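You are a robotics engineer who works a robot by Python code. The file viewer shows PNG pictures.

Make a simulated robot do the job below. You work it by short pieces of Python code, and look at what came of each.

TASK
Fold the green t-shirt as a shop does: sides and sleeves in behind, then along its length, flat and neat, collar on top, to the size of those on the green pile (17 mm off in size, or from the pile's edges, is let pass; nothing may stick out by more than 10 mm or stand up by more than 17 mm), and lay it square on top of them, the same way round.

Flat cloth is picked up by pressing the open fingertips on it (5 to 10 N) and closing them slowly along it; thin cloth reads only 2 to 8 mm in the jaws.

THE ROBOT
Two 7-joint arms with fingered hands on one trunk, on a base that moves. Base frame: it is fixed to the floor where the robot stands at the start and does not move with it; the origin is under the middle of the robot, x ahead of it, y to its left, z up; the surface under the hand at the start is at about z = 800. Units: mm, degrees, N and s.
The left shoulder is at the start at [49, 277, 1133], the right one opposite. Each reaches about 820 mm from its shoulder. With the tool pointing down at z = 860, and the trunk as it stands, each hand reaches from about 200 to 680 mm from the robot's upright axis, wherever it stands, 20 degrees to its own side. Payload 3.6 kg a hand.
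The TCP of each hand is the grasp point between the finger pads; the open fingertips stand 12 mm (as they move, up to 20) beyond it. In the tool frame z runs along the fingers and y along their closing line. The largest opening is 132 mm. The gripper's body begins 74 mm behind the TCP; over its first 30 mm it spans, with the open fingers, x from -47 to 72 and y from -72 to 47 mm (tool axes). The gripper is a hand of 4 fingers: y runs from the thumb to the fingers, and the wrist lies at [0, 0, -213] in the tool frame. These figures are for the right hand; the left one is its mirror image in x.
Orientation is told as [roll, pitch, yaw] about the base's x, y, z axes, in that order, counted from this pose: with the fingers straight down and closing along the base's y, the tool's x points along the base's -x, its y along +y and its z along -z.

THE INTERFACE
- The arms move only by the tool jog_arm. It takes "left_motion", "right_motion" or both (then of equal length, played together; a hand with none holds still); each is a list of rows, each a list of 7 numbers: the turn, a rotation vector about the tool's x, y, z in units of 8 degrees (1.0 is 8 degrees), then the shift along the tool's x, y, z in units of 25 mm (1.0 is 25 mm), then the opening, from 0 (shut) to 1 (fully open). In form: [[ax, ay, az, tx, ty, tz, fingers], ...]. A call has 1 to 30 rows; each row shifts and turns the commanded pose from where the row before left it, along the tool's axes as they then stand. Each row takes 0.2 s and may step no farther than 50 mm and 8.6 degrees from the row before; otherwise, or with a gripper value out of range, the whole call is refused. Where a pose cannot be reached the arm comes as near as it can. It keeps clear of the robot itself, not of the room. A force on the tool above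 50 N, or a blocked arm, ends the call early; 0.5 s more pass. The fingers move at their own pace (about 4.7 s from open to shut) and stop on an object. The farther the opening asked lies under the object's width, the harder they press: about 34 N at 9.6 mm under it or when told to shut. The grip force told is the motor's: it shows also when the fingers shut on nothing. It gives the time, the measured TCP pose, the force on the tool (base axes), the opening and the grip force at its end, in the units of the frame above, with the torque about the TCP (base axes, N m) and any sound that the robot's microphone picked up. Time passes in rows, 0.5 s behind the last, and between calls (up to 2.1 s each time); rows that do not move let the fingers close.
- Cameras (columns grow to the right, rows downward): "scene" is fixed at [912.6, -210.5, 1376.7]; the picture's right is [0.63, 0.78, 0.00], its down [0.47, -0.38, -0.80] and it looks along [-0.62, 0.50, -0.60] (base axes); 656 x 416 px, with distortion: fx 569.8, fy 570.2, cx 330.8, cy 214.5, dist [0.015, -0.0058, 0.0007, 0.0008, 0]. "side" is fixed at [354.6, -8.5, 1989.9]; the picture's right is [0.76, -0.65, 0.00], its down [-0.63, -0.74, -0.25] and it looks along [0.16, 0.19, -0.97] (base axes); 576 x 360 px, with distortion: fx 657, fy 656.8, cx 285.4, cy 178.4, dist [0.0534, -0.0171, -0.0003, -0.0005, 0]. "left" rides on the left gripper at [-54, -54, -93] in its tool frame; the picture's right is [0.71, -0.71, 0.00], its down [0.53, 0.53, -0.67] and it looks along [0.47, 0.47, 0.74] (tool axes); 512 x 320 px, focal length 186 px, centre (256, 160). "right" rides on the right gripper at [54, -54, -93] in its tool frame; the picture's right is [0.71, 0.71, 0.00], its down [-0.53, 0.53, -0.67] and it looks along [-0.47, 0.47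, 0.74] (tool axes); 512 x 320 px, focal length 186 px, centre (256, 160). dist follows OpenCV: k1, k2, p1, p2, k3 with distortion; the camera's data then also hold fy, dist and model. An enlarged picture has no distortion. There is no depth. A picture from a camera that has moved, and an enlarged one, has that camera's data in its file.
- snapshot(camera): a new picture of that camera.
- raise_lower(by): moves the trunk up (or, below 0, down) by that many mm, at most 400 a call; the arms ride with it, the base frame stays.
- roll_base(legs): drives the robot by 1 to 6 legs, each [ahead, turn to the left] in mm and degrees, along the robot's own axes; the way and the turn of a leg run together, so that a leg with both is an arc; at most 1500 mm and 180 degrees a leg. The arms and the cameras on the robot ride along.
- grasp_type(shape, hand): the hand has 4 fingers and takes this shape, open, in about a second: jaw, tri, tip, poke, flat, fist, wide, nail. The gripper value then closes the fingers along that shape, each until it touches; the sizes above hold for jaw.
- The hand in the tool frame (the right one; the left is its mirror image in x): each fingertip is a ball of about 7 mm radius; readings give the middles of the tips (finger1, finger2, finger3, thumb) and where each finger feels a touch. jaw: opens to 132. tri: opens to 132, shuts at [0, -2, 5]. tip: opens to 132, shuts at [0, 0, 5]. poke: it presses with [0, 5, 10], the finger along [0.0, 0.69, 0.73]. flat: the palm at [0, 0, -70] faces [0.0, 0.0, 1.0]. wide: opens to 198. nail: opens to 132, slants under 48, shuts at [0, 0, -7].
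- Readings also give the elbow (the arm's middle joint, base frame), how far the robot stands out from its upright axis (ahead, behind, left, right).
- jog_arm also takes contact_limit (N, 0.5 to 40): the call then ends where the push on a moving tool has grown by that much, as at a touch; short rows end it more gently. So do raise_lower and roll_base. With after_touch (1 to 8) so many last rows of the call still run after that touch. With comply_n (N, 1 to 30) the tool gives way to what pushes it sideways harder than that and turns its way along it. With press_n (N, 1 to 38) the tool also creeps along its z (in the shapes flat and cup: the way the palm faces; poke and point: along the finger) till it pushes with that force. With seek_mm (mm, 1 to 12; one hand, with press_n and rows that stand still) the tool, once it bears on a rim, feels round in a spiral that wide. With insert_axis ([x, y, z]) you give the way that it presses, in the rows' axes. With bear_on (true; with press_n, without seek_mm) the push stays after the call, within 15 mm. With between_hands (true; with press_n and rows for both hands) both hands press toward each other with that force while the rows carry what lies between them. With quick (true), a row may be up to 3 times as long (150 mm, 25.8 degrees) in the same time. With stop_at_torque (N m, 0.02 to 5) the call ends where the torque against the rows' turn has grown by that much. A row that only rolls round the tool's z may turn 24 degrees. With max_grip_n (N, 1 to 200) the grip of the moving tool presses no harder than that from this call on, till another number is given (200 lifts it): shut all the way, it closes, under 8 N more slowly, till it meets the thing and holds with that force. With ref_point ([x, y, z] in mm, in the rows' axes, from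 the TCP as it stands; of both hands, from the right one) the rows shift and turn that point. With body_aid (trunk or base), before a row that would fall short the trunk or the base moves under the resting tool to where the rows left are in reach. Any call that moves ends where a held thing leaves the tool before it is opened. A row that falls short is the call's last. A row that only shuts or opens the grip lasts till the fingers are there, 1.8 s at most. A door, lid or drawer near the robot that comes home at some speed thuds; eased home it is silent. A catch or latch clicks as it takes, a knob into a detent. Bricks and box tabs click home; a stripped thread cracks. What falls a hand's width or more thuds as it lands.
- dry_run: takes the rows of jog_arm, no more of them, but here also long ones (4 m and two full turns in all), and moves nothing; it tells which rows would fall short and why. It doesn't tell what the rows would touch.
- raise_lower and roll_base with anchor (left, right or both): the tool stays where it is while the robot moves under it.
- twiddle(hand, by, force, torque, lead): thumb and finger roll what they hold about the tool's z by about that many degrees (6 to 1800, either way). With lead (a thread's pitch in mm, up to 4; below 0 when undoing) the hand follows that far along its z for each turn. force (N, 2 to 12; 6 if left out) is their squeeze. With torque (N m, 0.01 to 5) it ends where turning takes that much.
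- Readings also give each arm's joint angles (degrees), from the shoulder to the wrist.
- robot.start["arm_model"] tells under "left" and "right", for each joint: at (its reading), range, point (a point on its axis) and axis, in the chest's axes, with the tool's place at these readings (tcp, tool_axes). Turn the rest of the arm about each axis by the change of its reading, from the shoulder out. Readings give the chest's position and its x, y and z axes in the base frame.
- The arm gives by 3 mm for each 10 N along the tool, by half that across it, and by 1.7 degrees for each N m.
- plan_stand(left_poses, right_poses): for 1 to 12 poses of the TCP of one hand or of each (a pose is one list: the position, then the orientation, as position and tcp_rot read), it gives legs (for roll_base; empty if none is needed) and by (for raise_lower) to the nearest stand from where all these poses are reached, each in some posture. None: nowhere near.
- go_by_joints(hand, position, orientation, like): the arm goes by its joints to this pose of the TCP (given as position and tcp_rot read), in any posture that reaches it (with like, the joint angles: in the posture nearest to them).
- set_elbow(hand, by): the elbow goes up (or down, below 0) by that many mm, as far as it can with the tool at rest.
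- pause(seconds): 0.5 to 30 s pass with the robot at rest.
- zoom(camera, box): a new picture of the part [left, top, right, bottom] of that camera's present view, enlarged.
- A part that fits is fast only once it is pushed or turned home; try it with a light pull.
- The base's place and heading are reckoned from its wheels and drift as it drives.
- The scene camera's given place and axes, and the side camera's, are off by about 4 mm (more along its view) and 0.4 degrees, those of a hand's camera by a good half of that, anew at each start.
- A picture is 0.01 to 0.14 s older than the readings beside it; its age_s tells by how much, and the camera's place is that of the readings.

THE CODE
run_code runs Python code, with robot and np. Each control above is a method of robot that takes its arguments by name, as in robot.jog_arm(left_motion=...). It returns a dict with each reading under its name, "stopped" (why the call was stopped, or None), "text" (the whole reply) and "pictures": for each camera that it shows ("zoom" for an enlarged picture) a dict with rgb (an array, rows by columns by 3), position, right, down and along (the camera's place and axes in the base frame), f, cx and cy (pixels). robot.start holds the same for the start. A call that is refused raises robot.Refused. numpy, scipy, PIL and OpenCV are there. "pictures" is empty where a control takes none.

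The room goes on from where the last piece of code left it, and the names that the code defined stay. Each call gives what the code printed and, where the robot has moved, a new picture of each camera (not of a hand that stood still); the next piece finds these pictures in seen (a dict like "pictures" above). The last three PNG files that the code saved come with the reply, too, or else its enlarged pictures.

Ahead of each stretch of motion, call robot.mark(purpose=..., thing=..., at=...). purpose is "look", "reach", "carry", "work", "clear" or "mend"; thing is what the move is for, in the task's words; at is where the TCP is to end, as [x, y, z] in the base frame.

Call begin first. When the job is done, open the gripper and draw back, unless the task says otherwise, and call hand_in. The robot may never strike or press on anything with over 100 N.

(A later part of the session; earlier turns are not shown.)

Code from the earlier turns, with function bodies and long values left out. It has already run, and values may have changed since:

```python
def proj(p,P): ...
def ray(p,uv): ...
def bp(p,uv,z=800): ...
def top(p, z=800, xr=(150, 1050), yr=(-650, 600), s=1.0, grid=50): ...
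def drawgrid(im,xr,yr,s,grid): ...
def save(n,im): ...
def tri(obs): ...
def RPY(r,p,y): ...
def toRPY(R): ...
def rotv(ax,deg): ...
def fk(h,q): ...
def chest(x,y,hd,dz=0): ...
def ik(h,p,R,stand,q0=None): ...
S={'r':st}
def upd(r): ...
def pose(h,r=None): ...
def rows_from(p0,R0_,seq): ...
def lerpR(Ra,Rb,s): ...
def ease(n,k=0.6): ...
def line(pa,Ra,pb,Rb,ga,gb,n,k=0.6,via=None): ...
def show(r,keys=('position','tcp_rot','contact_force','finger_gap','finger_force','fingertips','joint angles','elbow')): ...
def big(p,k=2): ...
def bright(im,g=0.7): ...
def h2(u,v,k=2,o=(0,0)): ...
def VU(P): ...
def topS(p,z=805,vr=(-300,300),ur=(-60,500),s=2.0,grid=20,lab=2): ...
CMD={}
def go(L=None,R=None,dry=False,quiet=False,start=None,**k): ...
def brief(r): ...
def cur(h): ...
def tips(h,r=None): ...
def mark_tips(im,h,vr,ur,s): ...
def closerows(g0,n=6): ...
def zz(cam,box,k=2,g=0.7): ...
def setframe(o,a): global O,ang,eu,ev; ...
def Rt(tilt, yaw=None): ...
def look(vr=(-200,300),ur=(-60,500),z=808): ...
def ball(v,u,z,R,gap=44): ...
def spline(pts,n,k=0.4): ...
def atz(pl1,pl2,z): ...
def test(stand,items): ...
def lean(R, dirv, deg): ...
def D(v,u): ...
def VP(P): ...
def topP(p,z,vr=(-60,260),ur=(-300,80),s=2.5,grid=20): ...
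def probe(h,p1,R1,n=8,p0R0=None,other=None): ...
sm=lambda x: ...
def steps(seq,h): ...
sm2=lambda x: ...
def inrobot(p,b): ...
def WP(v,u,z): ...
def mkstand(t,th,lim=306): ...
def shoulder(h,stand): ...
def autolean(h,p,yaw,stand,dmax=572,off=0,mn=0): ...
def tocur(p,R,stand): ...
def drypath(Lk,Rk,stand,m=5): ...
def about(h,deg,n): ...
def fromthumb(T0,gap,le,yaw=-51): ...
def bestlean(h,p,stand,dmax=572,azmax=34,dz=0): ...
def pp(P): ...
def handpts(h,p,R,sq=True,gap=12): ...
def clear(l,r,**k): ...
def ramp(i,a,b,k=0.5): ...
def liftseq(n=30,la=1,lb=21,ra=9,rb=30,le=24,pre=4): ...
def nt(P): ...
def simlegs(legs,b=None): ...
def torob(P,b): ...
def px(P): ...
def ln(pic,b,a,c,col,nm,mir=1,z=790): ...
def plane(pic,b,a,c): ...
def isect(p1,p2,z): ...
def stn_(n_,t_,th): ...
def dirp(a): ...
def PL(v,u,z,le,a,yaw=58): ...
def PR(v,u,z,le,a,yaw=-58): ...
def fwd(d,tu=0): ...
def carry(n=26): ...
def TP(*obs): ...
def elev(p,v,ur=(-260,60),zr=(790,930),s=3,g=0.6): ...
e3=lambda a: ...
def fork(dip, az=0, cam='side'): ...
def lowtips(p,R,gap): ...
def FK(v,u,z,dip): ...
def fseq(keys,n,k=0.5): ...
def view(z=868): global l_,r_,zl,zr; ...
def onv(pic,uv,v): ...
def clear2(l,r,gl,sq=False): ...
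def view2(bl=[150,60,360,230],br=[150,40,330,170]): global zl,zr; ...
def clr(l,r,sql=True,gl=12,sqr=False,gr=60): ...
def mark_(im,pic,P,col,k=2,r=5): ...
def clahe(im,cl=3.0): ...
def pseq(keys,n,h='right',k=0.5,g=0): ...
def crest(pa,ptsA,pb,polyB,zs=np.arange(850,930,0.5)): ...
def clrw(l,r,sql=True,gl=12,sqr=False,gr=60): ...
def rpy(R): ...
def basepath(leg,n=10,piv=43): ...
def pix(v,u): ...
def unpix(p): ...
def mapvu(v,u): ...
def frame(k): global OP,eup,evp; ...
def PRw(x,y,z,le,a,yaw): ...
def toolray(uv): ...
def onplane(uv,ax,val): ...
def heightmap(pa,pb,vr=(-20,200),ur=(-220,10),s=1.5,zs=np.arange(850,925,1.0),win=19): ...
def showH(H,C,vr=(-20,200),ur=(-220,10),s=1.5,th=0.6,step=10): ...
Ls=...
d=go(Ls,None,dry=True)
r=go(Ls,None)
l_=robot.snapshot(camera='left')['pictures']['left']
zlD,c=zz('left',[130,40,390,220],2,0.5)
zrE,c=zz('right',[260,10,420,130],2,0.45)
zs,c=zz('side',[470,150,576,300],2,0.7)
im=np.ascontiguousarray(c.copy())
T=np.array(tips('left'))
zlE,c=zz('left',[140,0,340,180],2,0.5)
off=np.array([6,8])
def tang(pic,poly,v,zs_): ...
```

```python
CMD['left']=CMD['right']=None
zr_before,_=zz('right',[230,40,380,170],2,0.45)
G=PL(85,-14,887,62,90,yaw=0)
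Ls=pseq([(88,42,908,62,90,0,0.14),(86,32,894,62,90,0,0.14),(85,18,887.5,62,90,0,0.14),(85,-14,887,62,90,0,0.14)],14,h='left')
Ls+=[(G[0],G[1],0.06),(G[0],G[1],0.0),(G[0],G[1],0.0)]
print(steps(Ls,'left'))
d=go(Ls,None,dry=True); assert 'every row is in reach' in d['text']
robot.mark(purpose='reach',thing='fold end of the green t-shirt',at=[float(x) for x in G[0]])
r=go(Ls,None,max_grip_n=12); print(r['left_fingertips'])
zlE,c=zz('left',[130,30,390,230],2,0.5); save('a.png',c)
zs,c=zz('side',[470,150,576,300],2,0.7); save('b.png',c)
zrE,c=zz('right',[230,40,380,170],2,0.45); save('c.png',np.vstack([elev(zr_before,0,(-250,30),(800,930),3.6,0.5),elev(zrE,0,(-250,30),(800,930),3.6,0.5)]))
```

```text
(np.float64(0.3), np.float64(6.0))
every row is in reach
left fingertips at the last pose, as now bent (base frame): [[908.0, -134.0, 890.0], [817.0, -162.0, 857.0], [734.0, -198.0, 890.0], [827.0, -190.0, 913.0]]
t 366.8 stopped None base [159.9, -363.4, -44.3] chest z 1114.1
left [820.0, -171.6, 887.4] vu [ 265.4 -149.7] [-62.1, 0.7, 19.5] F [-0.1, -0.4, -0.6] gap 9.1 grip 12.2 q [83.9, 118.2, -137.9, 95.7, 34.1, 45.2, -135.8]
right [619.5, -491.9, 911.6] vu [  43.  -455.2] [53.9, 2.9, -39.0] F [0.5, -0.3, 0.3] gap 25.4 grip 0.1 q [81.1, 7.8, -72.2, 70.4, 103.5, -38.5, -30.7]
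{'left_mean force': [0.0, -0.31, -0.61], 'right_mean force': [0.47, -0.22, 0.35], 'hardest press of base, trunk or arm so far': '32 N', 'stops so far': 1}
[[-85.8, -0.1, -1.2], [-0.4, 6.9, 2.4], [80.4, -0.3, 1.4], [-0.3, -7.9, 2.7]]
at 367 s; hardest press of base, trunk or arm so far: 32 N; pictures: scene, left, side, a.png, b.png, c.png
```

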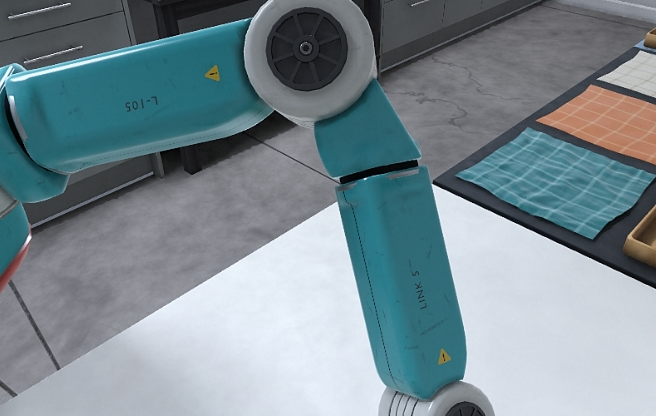

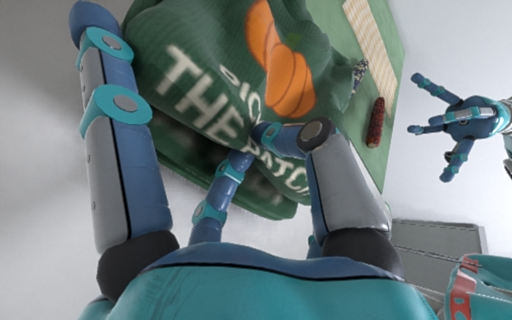

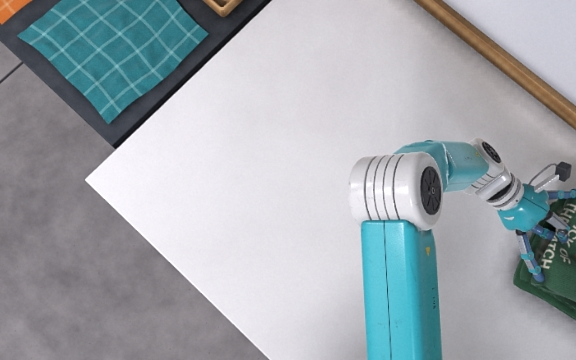

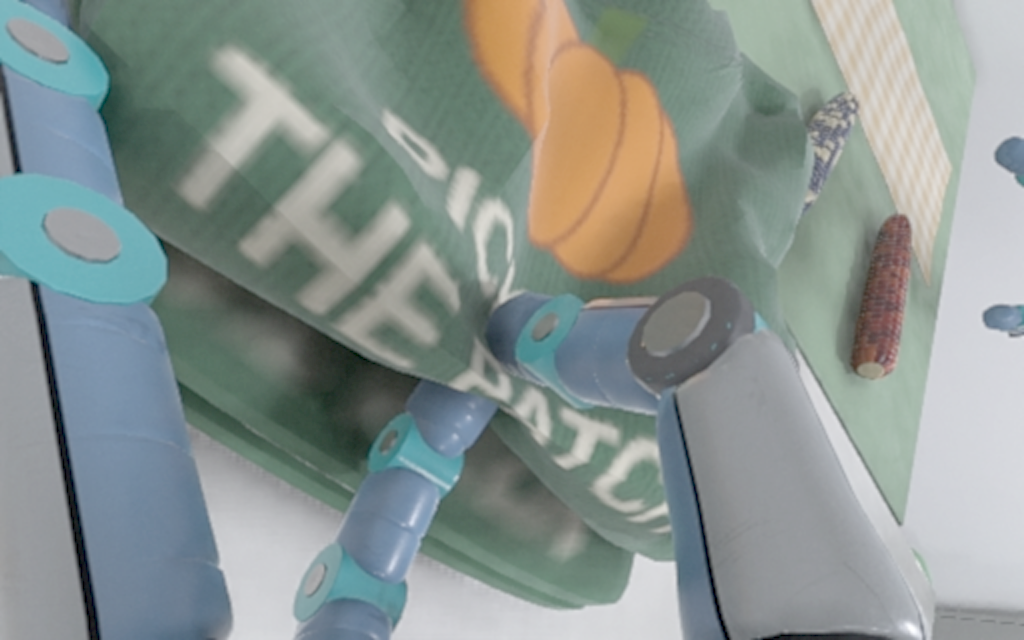

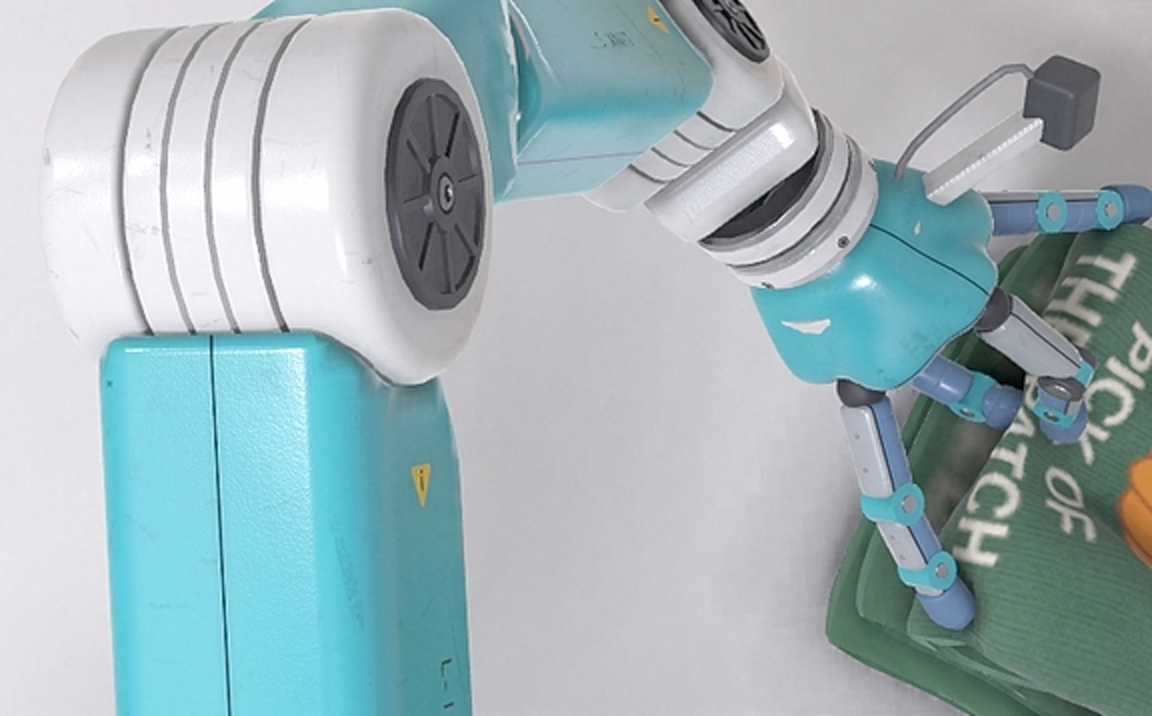

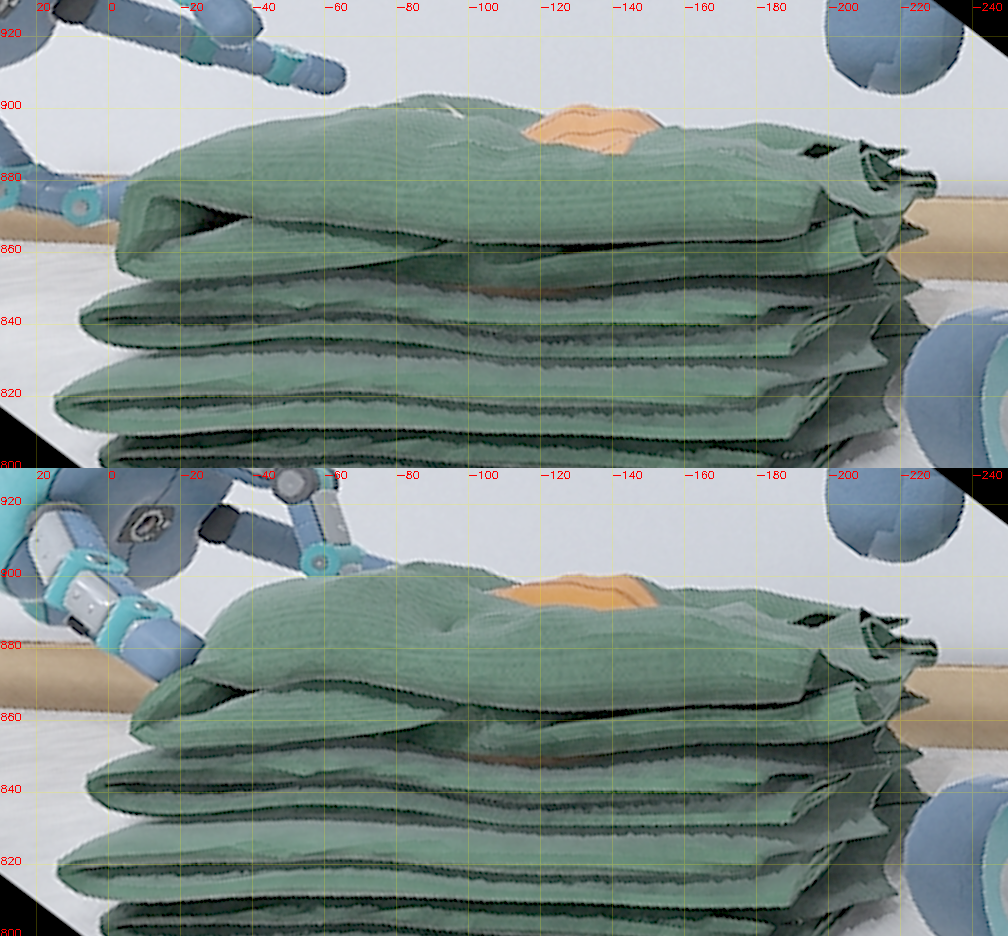

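```python
Ls=pseq([(85,-14,887,62,90,0),(85,-4,885,64,90,0),(85,7,882,66,90,0)],8,h='left')
d=go(Ls,None,dry=True); assert 'every row is in reach' in d['text']
robot.mark(purpose='work',thing='green t-shirt, drawn square on the pile',at=[float(x) for x in Ls[-1][0]])
r=go(Ls,None); print(r['left_fingertips'])
zlE,c=zz('left',[130,30,390,230],2,0.5); save('a.png',c)
zs,c=zz('side',[470,150,576,300],2,0.7); save('b.png',c)
zrE,c=zz('right',[230,40,380,170],2,0.45); save('c.png',np.vstack([elev(zr_before,0,(-250,30),(800,930),3.6,0.5),elev(zrE,0,(-250,30),(800,930),3.6,0.5)]))
```

```text
every row is in reach
left fingertips at the last pose, as now bent (base frame): [[893.0, -123.0, 881.0], [813.0, -152.0, 874.0], [743.0, -181.0, 881.0], [816.0, -158.0, 888.0]]
t 369.0 stopped None base [159.9, -363.4, -44.3] chest z 1114.4
left [813.1, -152.3, 882.2] vu [ 259.8 -130. ] [-66.0, 0.5, 19.3] F [0.3, -1.0, -0.6] gap 9.1 grip 12.2 q [67.4, 114.6, -130.7, 93.3, 45.9, 55.7, -146.0]
right [619.6, -492.0, 911.6] vu [  43.1 -455.3] [53.9, 2.9, -39.0] F [0.4, -0.3, 0.6] gap 25.4 grip 0.0 q [81.0, 7.7, -72.3, 70.4, 103.5, -38.5, -30.7]
{'hardest press of base, trunk or arm so far': '32 N', 'stops so far': 1}
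[[-80.9, 0.7, 2.1], [-0.4, 6.9, 2.4], [75.4, 0.4, 4.1], [-0.3, -7.9, 2.7]]
at 369 s; hardest press of base, trunk or arm so far: 32 N; pictures: scene, left, side, a.png, b.png, c.png
```

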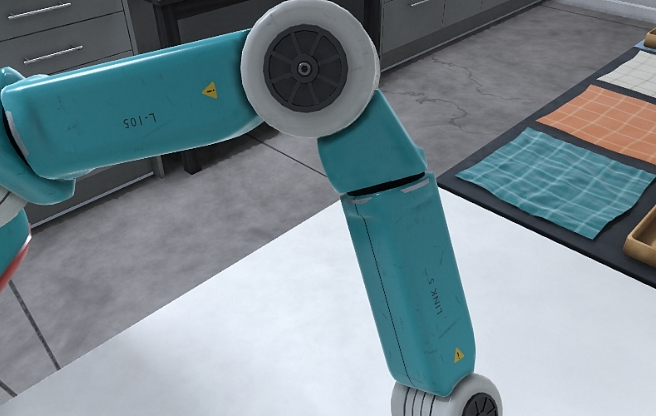

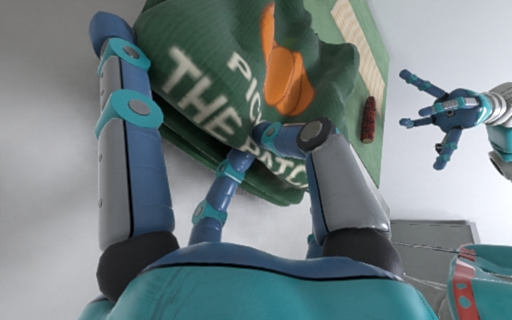

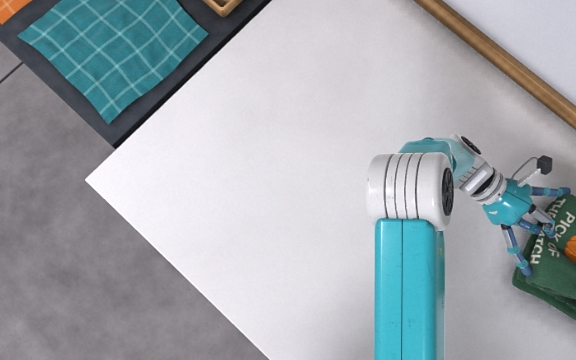

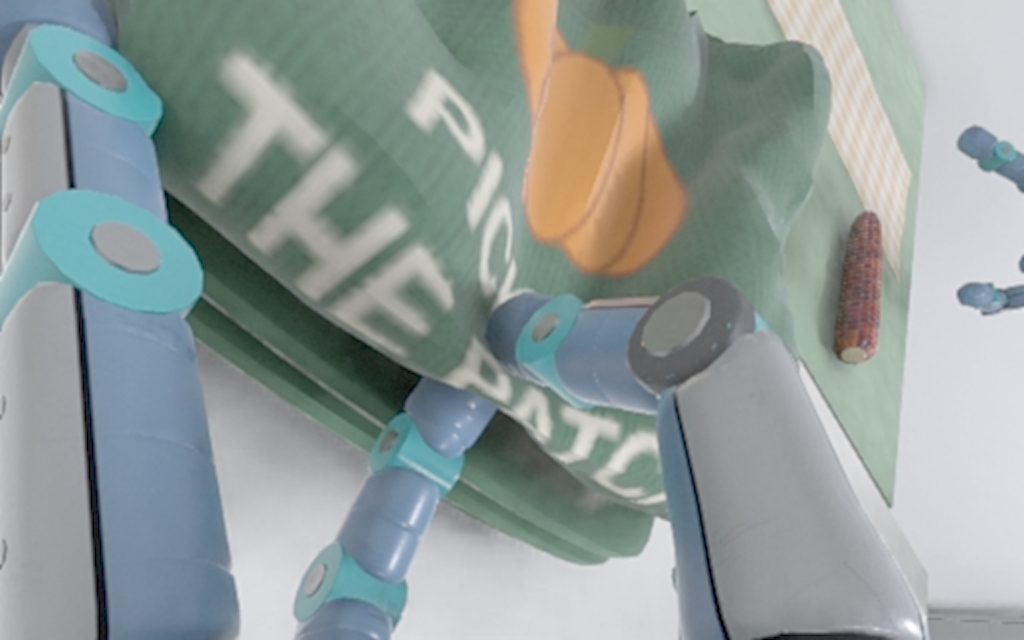

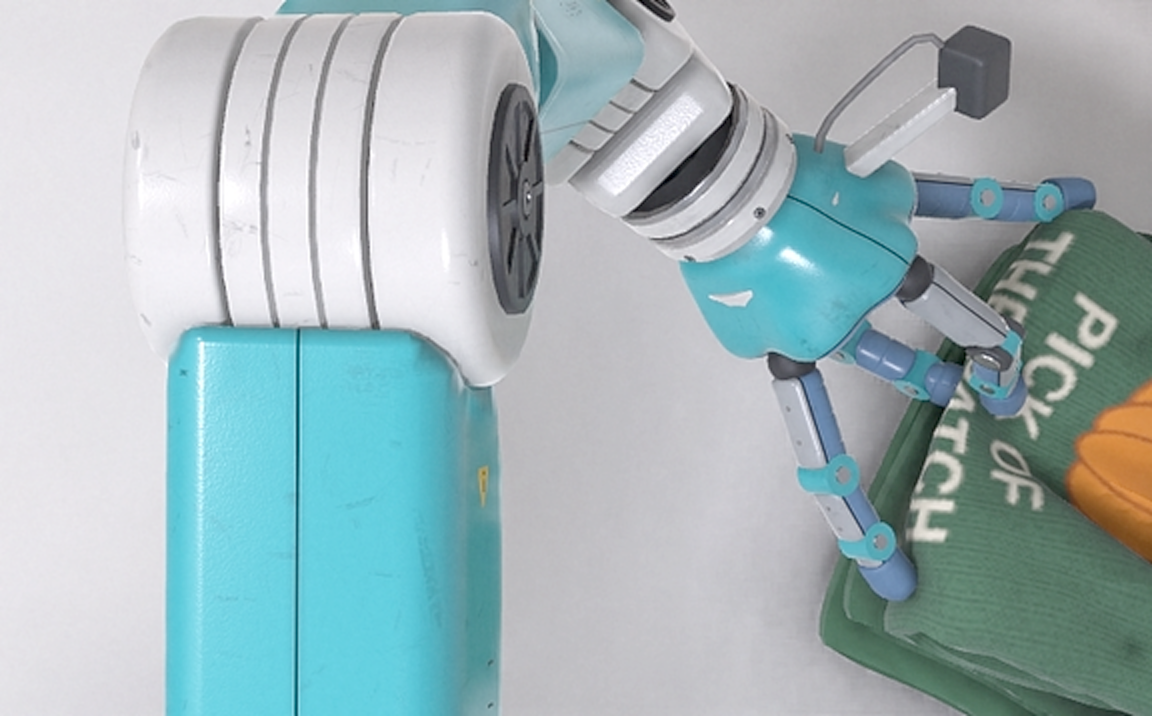

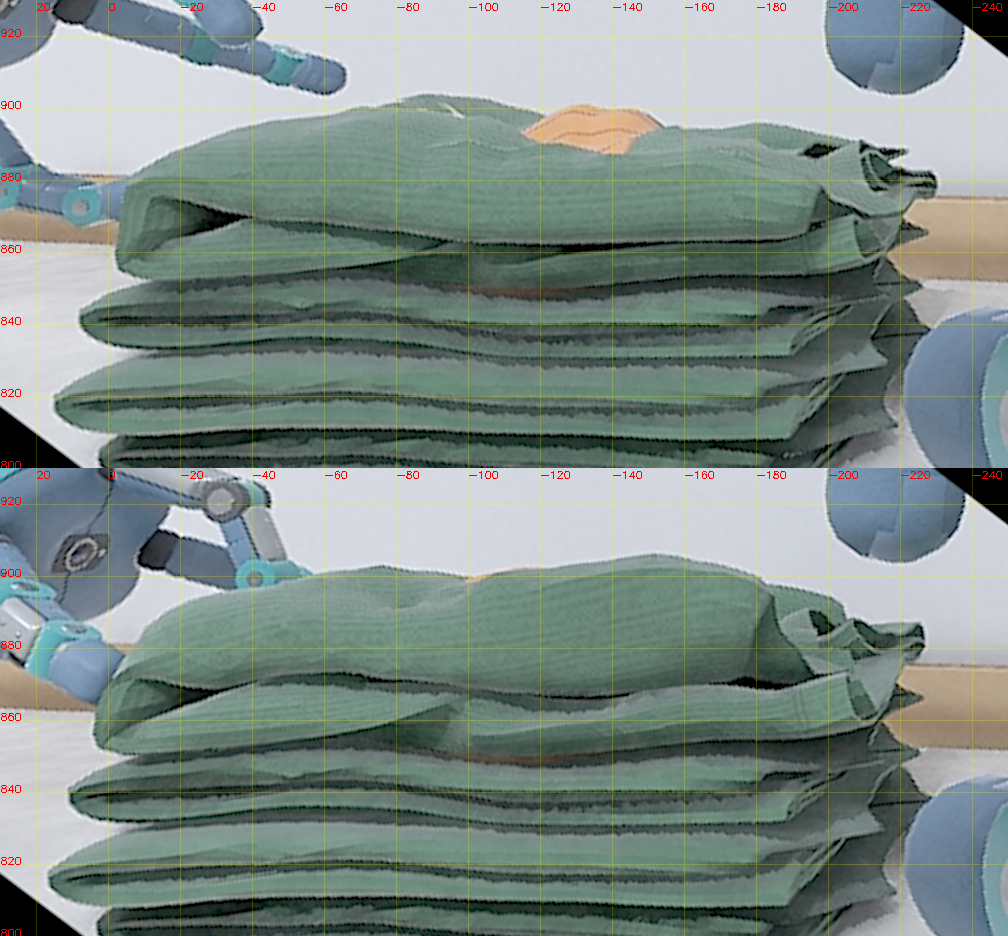

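```python
zr_mid=zrE
Ls=pseq([(85,7,882,66,90,0),(85,19,885,66,90,0)],6,h='left')
d=go(Ls,None,dry=True); assert 'every row is in reach' in d['text']
robot.mark(purpose='work',thing='green t-shirt, drawn square on the pile',at=[float(x) for x in Ls[-1][0]])
r=go(Ls,None); print(r['left_fingertips'])
zlE,c=zz('left',[130,0,400,230],2,0.5); save('a.png',c)
zs,c=zz('side',[470,150,576,320],2,0.7); save('b.png',c)
zrE,c=zz('right',[230,40,380,170],2,0.45); save('c.png',np.vstack([elev(zr_before,0,(-250,30),(800,930),3.6,0.5),elev(zrE,0,(-250,30),(800,930),3.6,0.5)]))
```

```text
every row is in reach
left fingertips at the last pose, as now bent (base frame): [[887.0, -116.0, 883.0], [809.0, -141.0, 877.0], [740.0, -169.0, 884.0], [812.0, -147.0, 891.0]]
t 370.5 stopped None base [159.9, -363.4, -44.3] chest z 1114.4
left [809.6, -140.8, 885.0] vu [ 257.1 -118.3] [-66.0, 0.6, 19.3] F [0.4, -1.0, -0.4] gap 9.1 grip 11.8 q [66.6, 115.6, -130.9, 92.7, 45.1, 57.3, -145.6]
right [619.6, -491.9, 911.6] vu [  43.1 -455.2] [53.9, 2.9, -39.0] F [0.5, -0.2, 0.6] gap 25.4 grip 0.1 q [81.0, 7.7, -72.3, 70.3, 103.6, -38.5, -30.7]
{'hardest press of base, trunk or arm so far': '32 N', 'stops so far': 1}
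[[-80.9, 0.7, 2.1], [-0.4, 6.9, 2.4], [75.4, 0.4, 4.1], [-0.3, -7.9, 2.7]]
at 371 s; hardest press of base, trunk or arm so far: 32 N; pictures: scene, left, side, a.png, b.png, c.png
```

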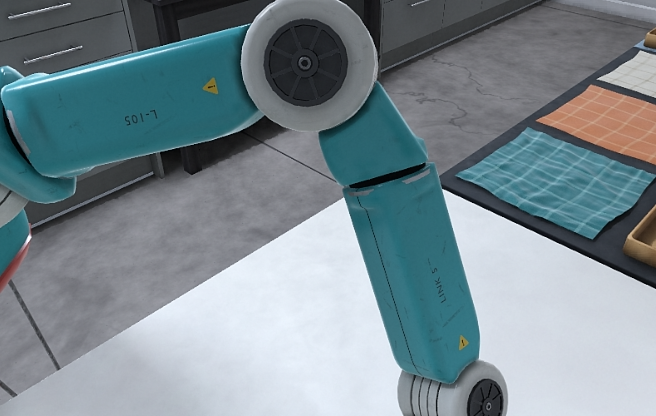

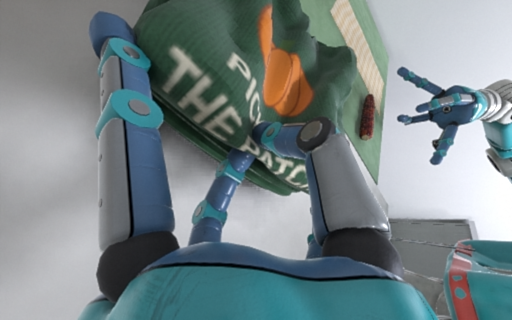

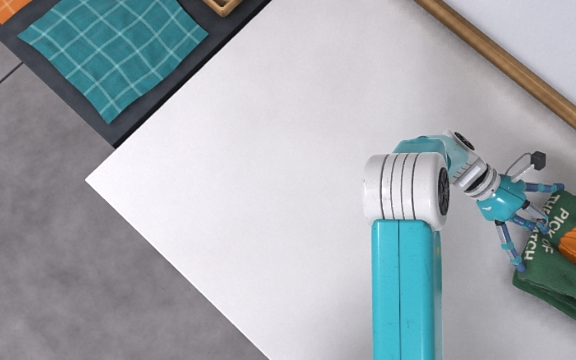

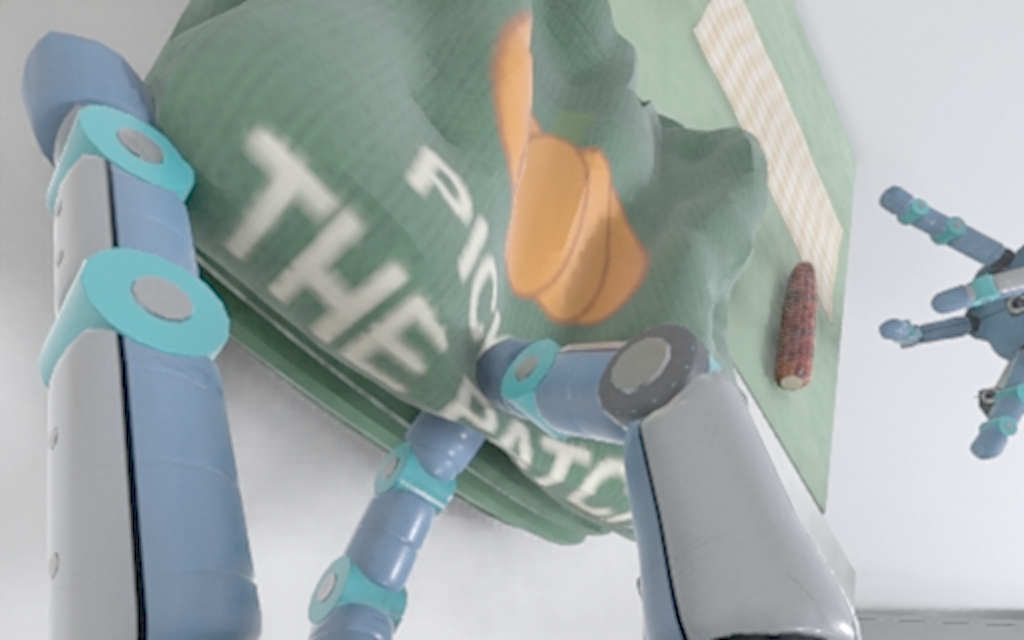

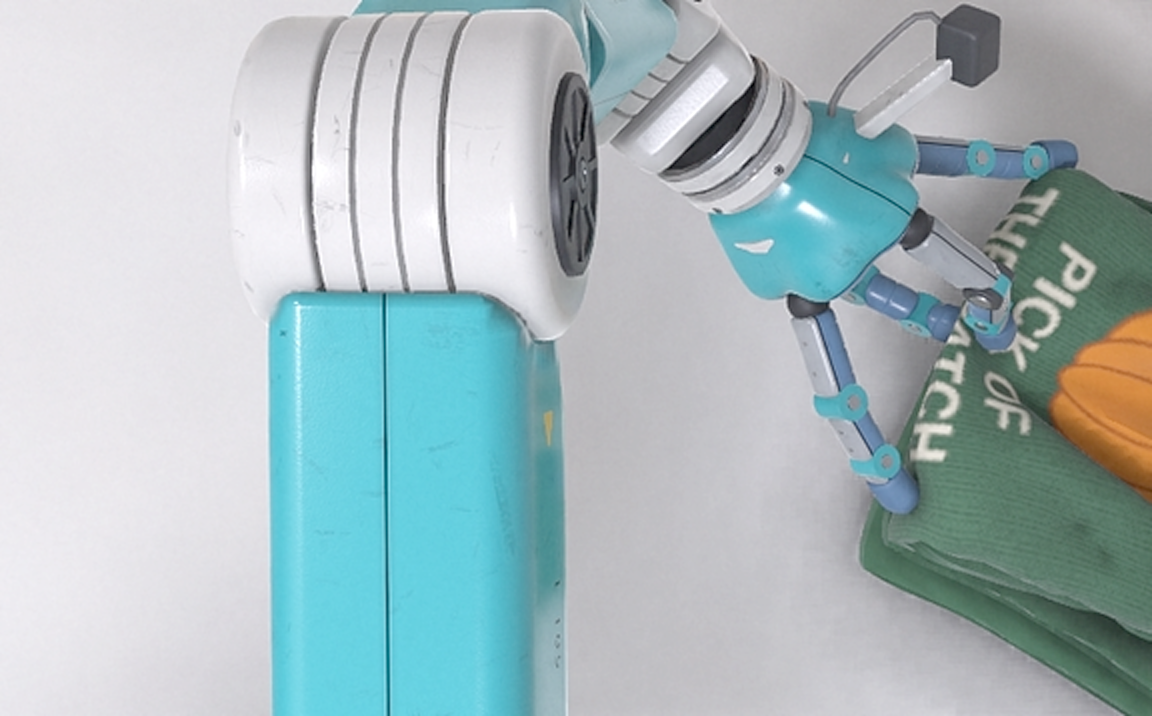

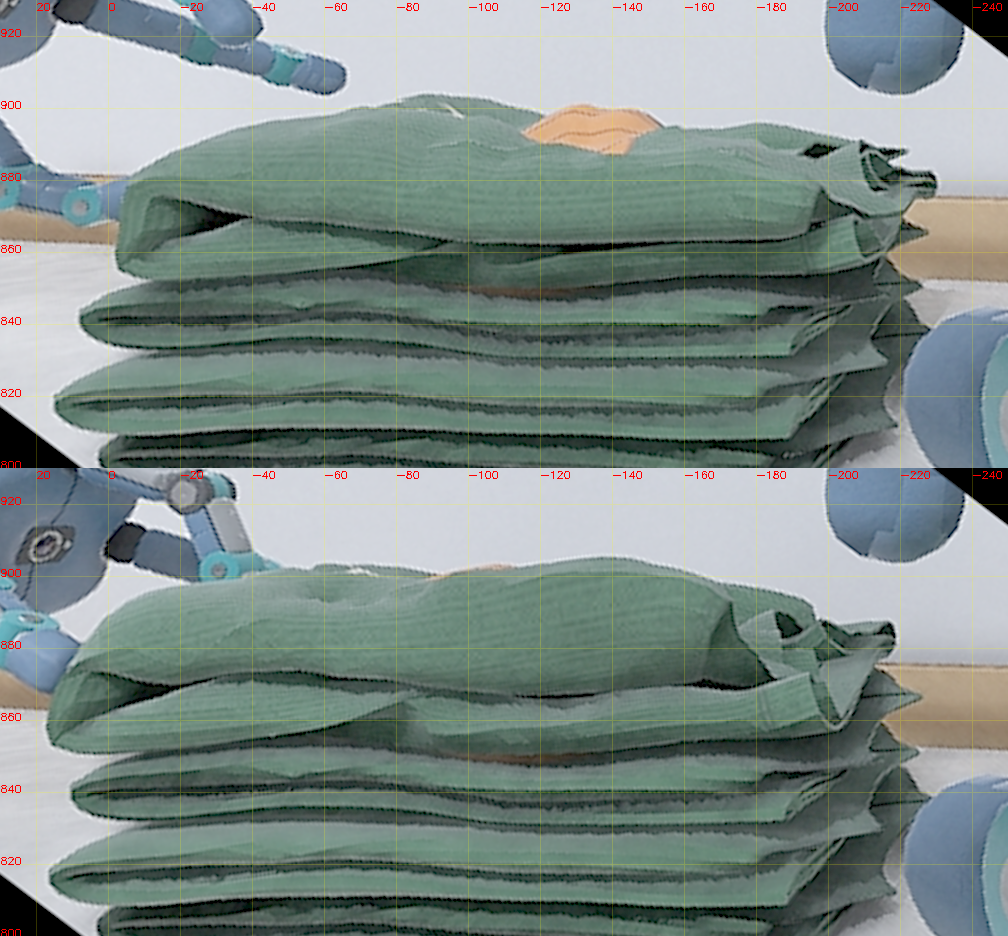

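```python
CMD['left']=CMD['right']=None
p0=PL(85,22,883,66,90,yaw=0)
Ls=pseq([(85,19,885,66,90,0),(85,22,883,66,90,0)],2,h='left')+[(p0[0],p0[1],0.15),(p0[0],p0[1],0.2)]
Ls+=pseq([(85,22,883,66,90,0,0.22),(85,44,892,65,90,0,0.3),(88,48,945,52,92,8,0.55),(94,-15,1010,28,110,28,0.85),(98,-108,1025,14,165,45,1.0)],25,h='left')
Ls=Ls[:4]+[(p,R,min(1,g+0.1)) for p,R,g in Ls[4:]]
print(steps(Ls,'left'),len(Ls))
d=go(Ls,None,dry=True); assert 'every row is in reach' in d['text']
robot.mark(purpose='clear',thing='fold end of the green t-shirt',at=[float(x) for x in Ls[-1][0]])
r=go(Ls,None)
zl,_=zz('left',[130,10,380,220],2,0.55); save('a.png',topP(zl,880,(-60,220),(-250,50),3.2,20))
zrE,c=zz('right',[230,40,380,170],2,0.45); save('c.png',np.vstack([elev(zr_before,0,(-250,30),(800,930),3.6,0.5),elev(zrE,0,(-250,30),(800,930),3.6,0.5)]))
print(VP(zl['position']),zl['position'])
```

```text
(np.float64(4.9), np.float64(15.6)) 29
every row is in reach
left fingertips at the last pose, as now bent (base frame): [[896.0, -183.0, 1033.0], [857.0, -253.0, 1021.0], [832.0, -323.0, 1013.0], [870.0, -259.0, 1024.0]]
t 377.6 stopped None base [159.9, -363.4, -44.3] chest z 1114.0
left [862.3, -255.8, 1025.9] vu [ 301.7 -236.6] [-12.3, -6.4, 65.3] F [0.3, -0.6, -0.8] gap 130.8 grip 0.2 q [-22.3, 146.7, -5.8, 91.4, -39.8, 51.2, 12.8]
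right [619.7, -492.0, 911.4] vu [  43.2 -455.4] [53.9, 2.9, -39.0] F [0.3, -0.1, 0.4] gap 25.4 grip 0.1 q [81.1, 7.8, -72.2, 70.4, 103.5, -38.5, -30.7]
{'hardest press of base, trunk or arm so far': '32 N', 'stops so far': 1}
[[151.8 -99.5]] [ 910.3 -230.8 1133.1]
at 378 s; hardest press of base, trunk or arm so far: 32 N; pictures: scene, left, side, a.png, c.png
```

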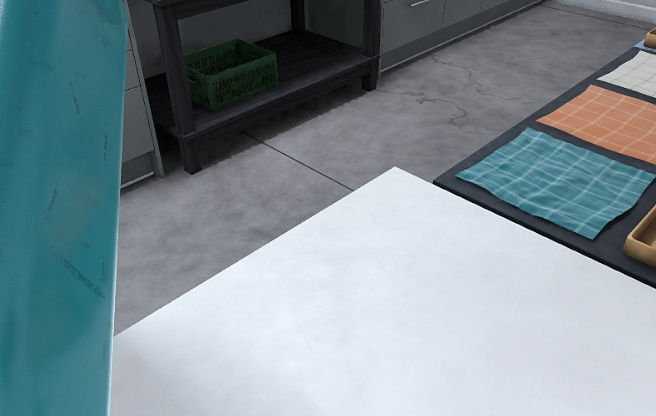

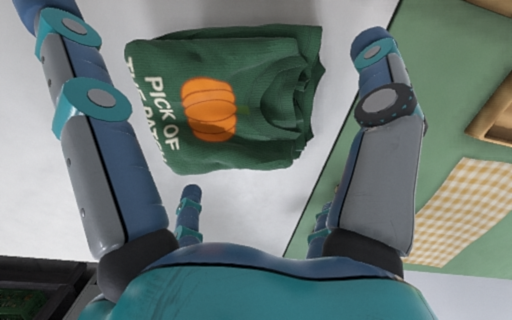

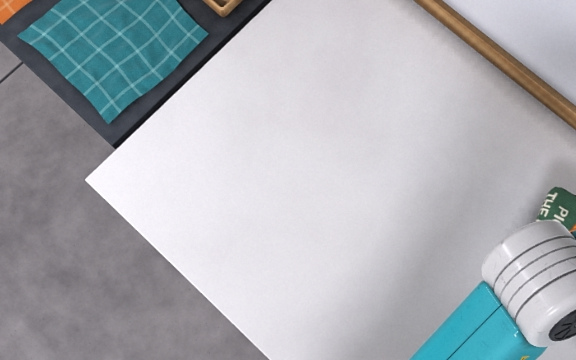

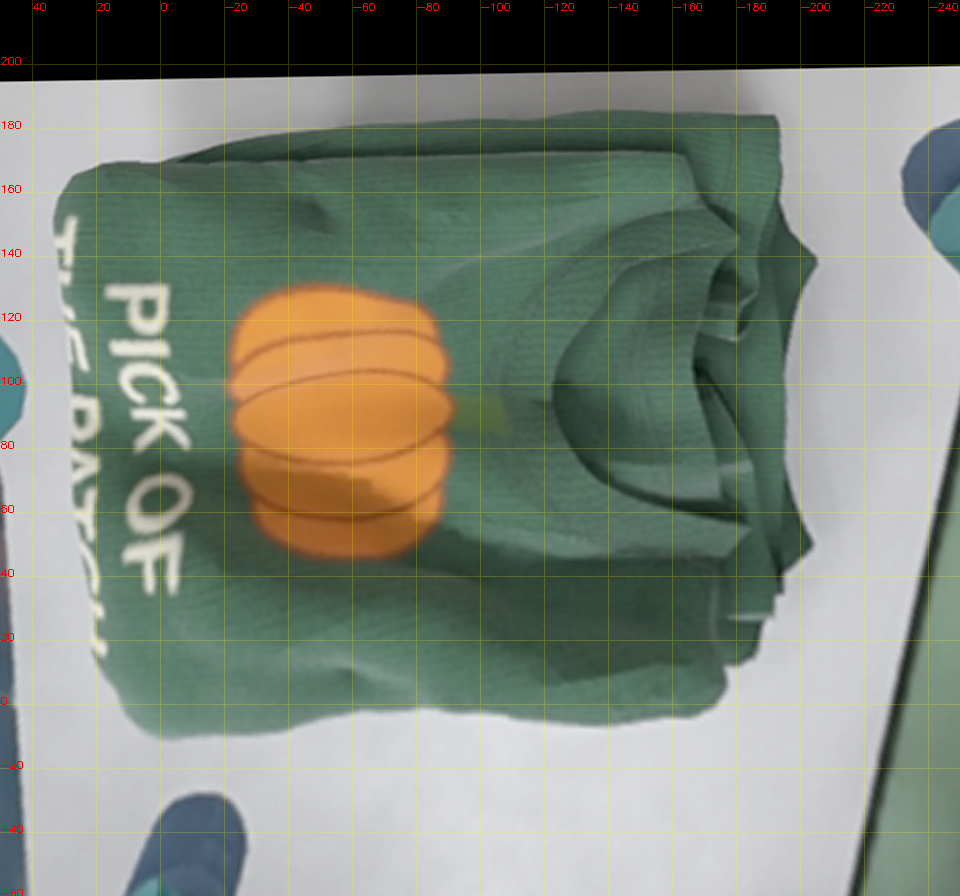

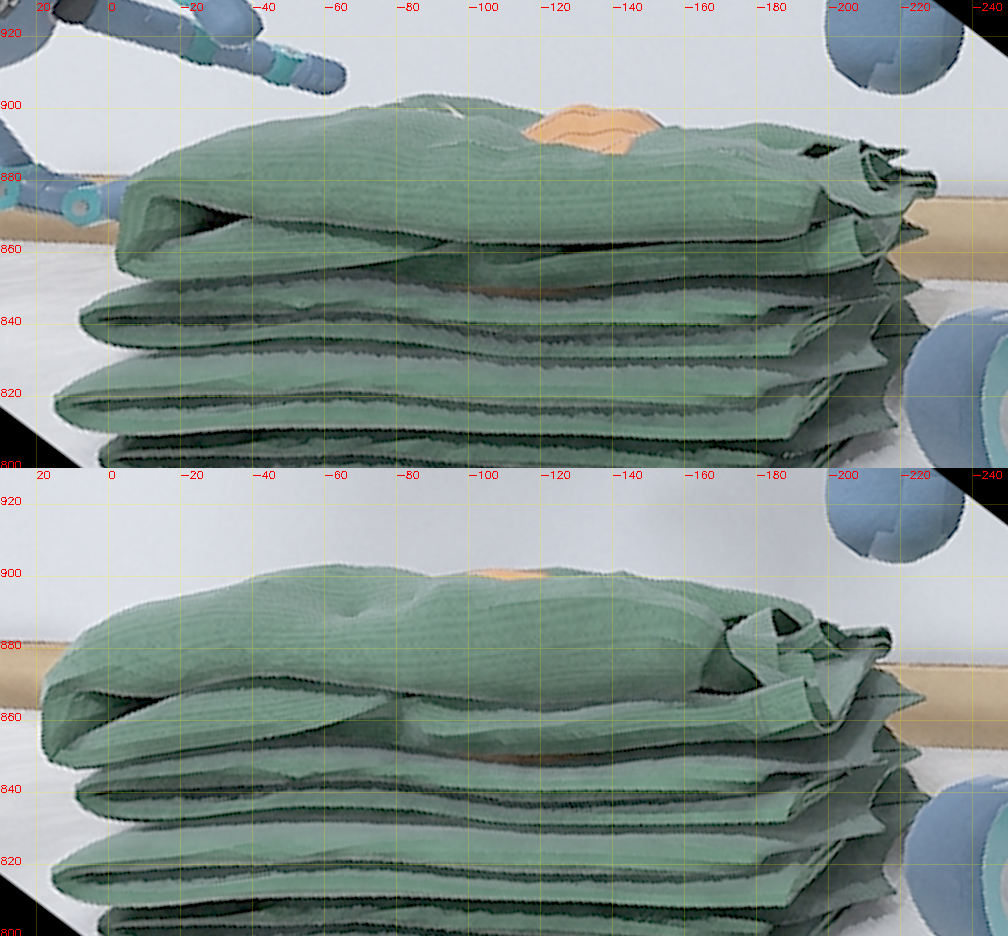

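```python
print(S['r']['left_elbow'],S['r']['left_joint angles'])
CMD['left']=CMD['right']=None
zlOV2=zl
La=pseq([(98,-108,1025,14,165,45),(50,-135,995,7,160,70),(10,-155,940,0,160,90)],17,h='left',g=0.28)
Lb=pseq([(10,-155,940,0,160,90),(8,-155,891,0,160,90),(2,-172,908,0,160,90),(-3,-185,889,0,160,90)],10,h='left',g=0.28)
print(steps(La,'left'))
d=go(La+Lb,None,dry=True)
print(min(clr(l,pose('right'),sql=False,gl=100,gr=26) for l in La+Lb))
```

```text
[579.0, -124.8, 1346.0] [-22.3, 146.7, -5.8, 91.4, -39.8, 51.2, 12.8]
(np.float64(3.7), np.float64(9.7))
every row is in reach
left fingertips at the last pose, as now bent (base frame): [[760.0, -272.0, 897.0], [724.0, -385.0, 883.0], [822.0, -446.0, 892.0], [859.0, -337.0, 883.0]]
97.2
at 378 s; hardest press of base, trunk or arm so far: 32 N; pictures: scene, side
```

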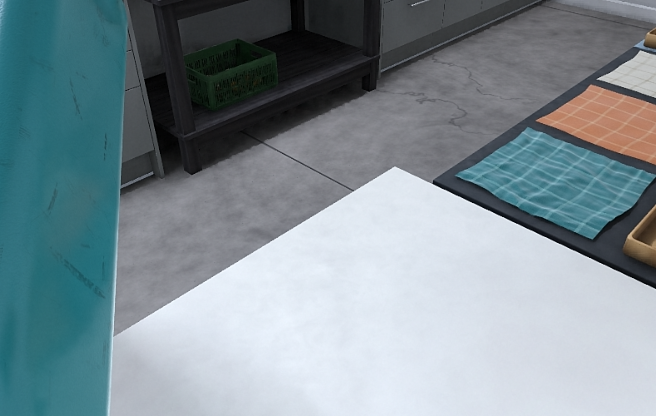

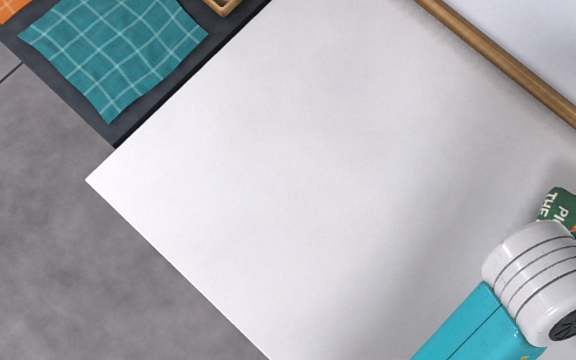

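```python
robot.mark(purpose='reach',thing='near shoulder of the green t-shirt',at=[float(x) for x in La[-1][0]])
r=go(La,None); print(r['left_fingertips'])
zl,c=zz('left',[120,0,420,210],2,0.5); save('a.png',c)
save('b.png',topP(zl,888,(-50,110),(-230,-50),5.5,10))
zrE,c=zz('right',[230,60,350,170],2,0.45); save('c.png',elev(zrE,5,(-240,-60),(830,960),5.5,0.5))
```

```text
t 381.5 stopped None base [159.9, -363.4, -44.3] chest z 1114.1
left [794.4, -328.8, 938.7] vu [ 228.9 -304.7] [-0.1, -0.2, 109.6] F [0.5, -0.5, -0.3] gap 37.0 grip 0.0 q [-46.1, 142.2, 23.5, 93.0, -46.7, 56.8, 72.9]
right [619.6, -492.0, 911.5] vu [  43.1 -455.3] [53.9, 2.9, -39.0] F [0.4, -0.2, 0.4] gap 25.4 grip 0.1 q [81.1, 7.8, -72.2, 70.4, 103.5, -38.5, -30.7]
{'hardest press of base, trunk or arm so far': '32 N', 'stops so far': 1}
[[-92.3, -0.4, -5.9], [-0.3, 25.1, 5.3], [95.0, -0.5, -8.0], [0.4, -24.5, 4.9]]
at 381 s; hardest press of base, trunk or arm so far: 32 N; pictures: scene, left, side, a.png, b.png, c.png
```

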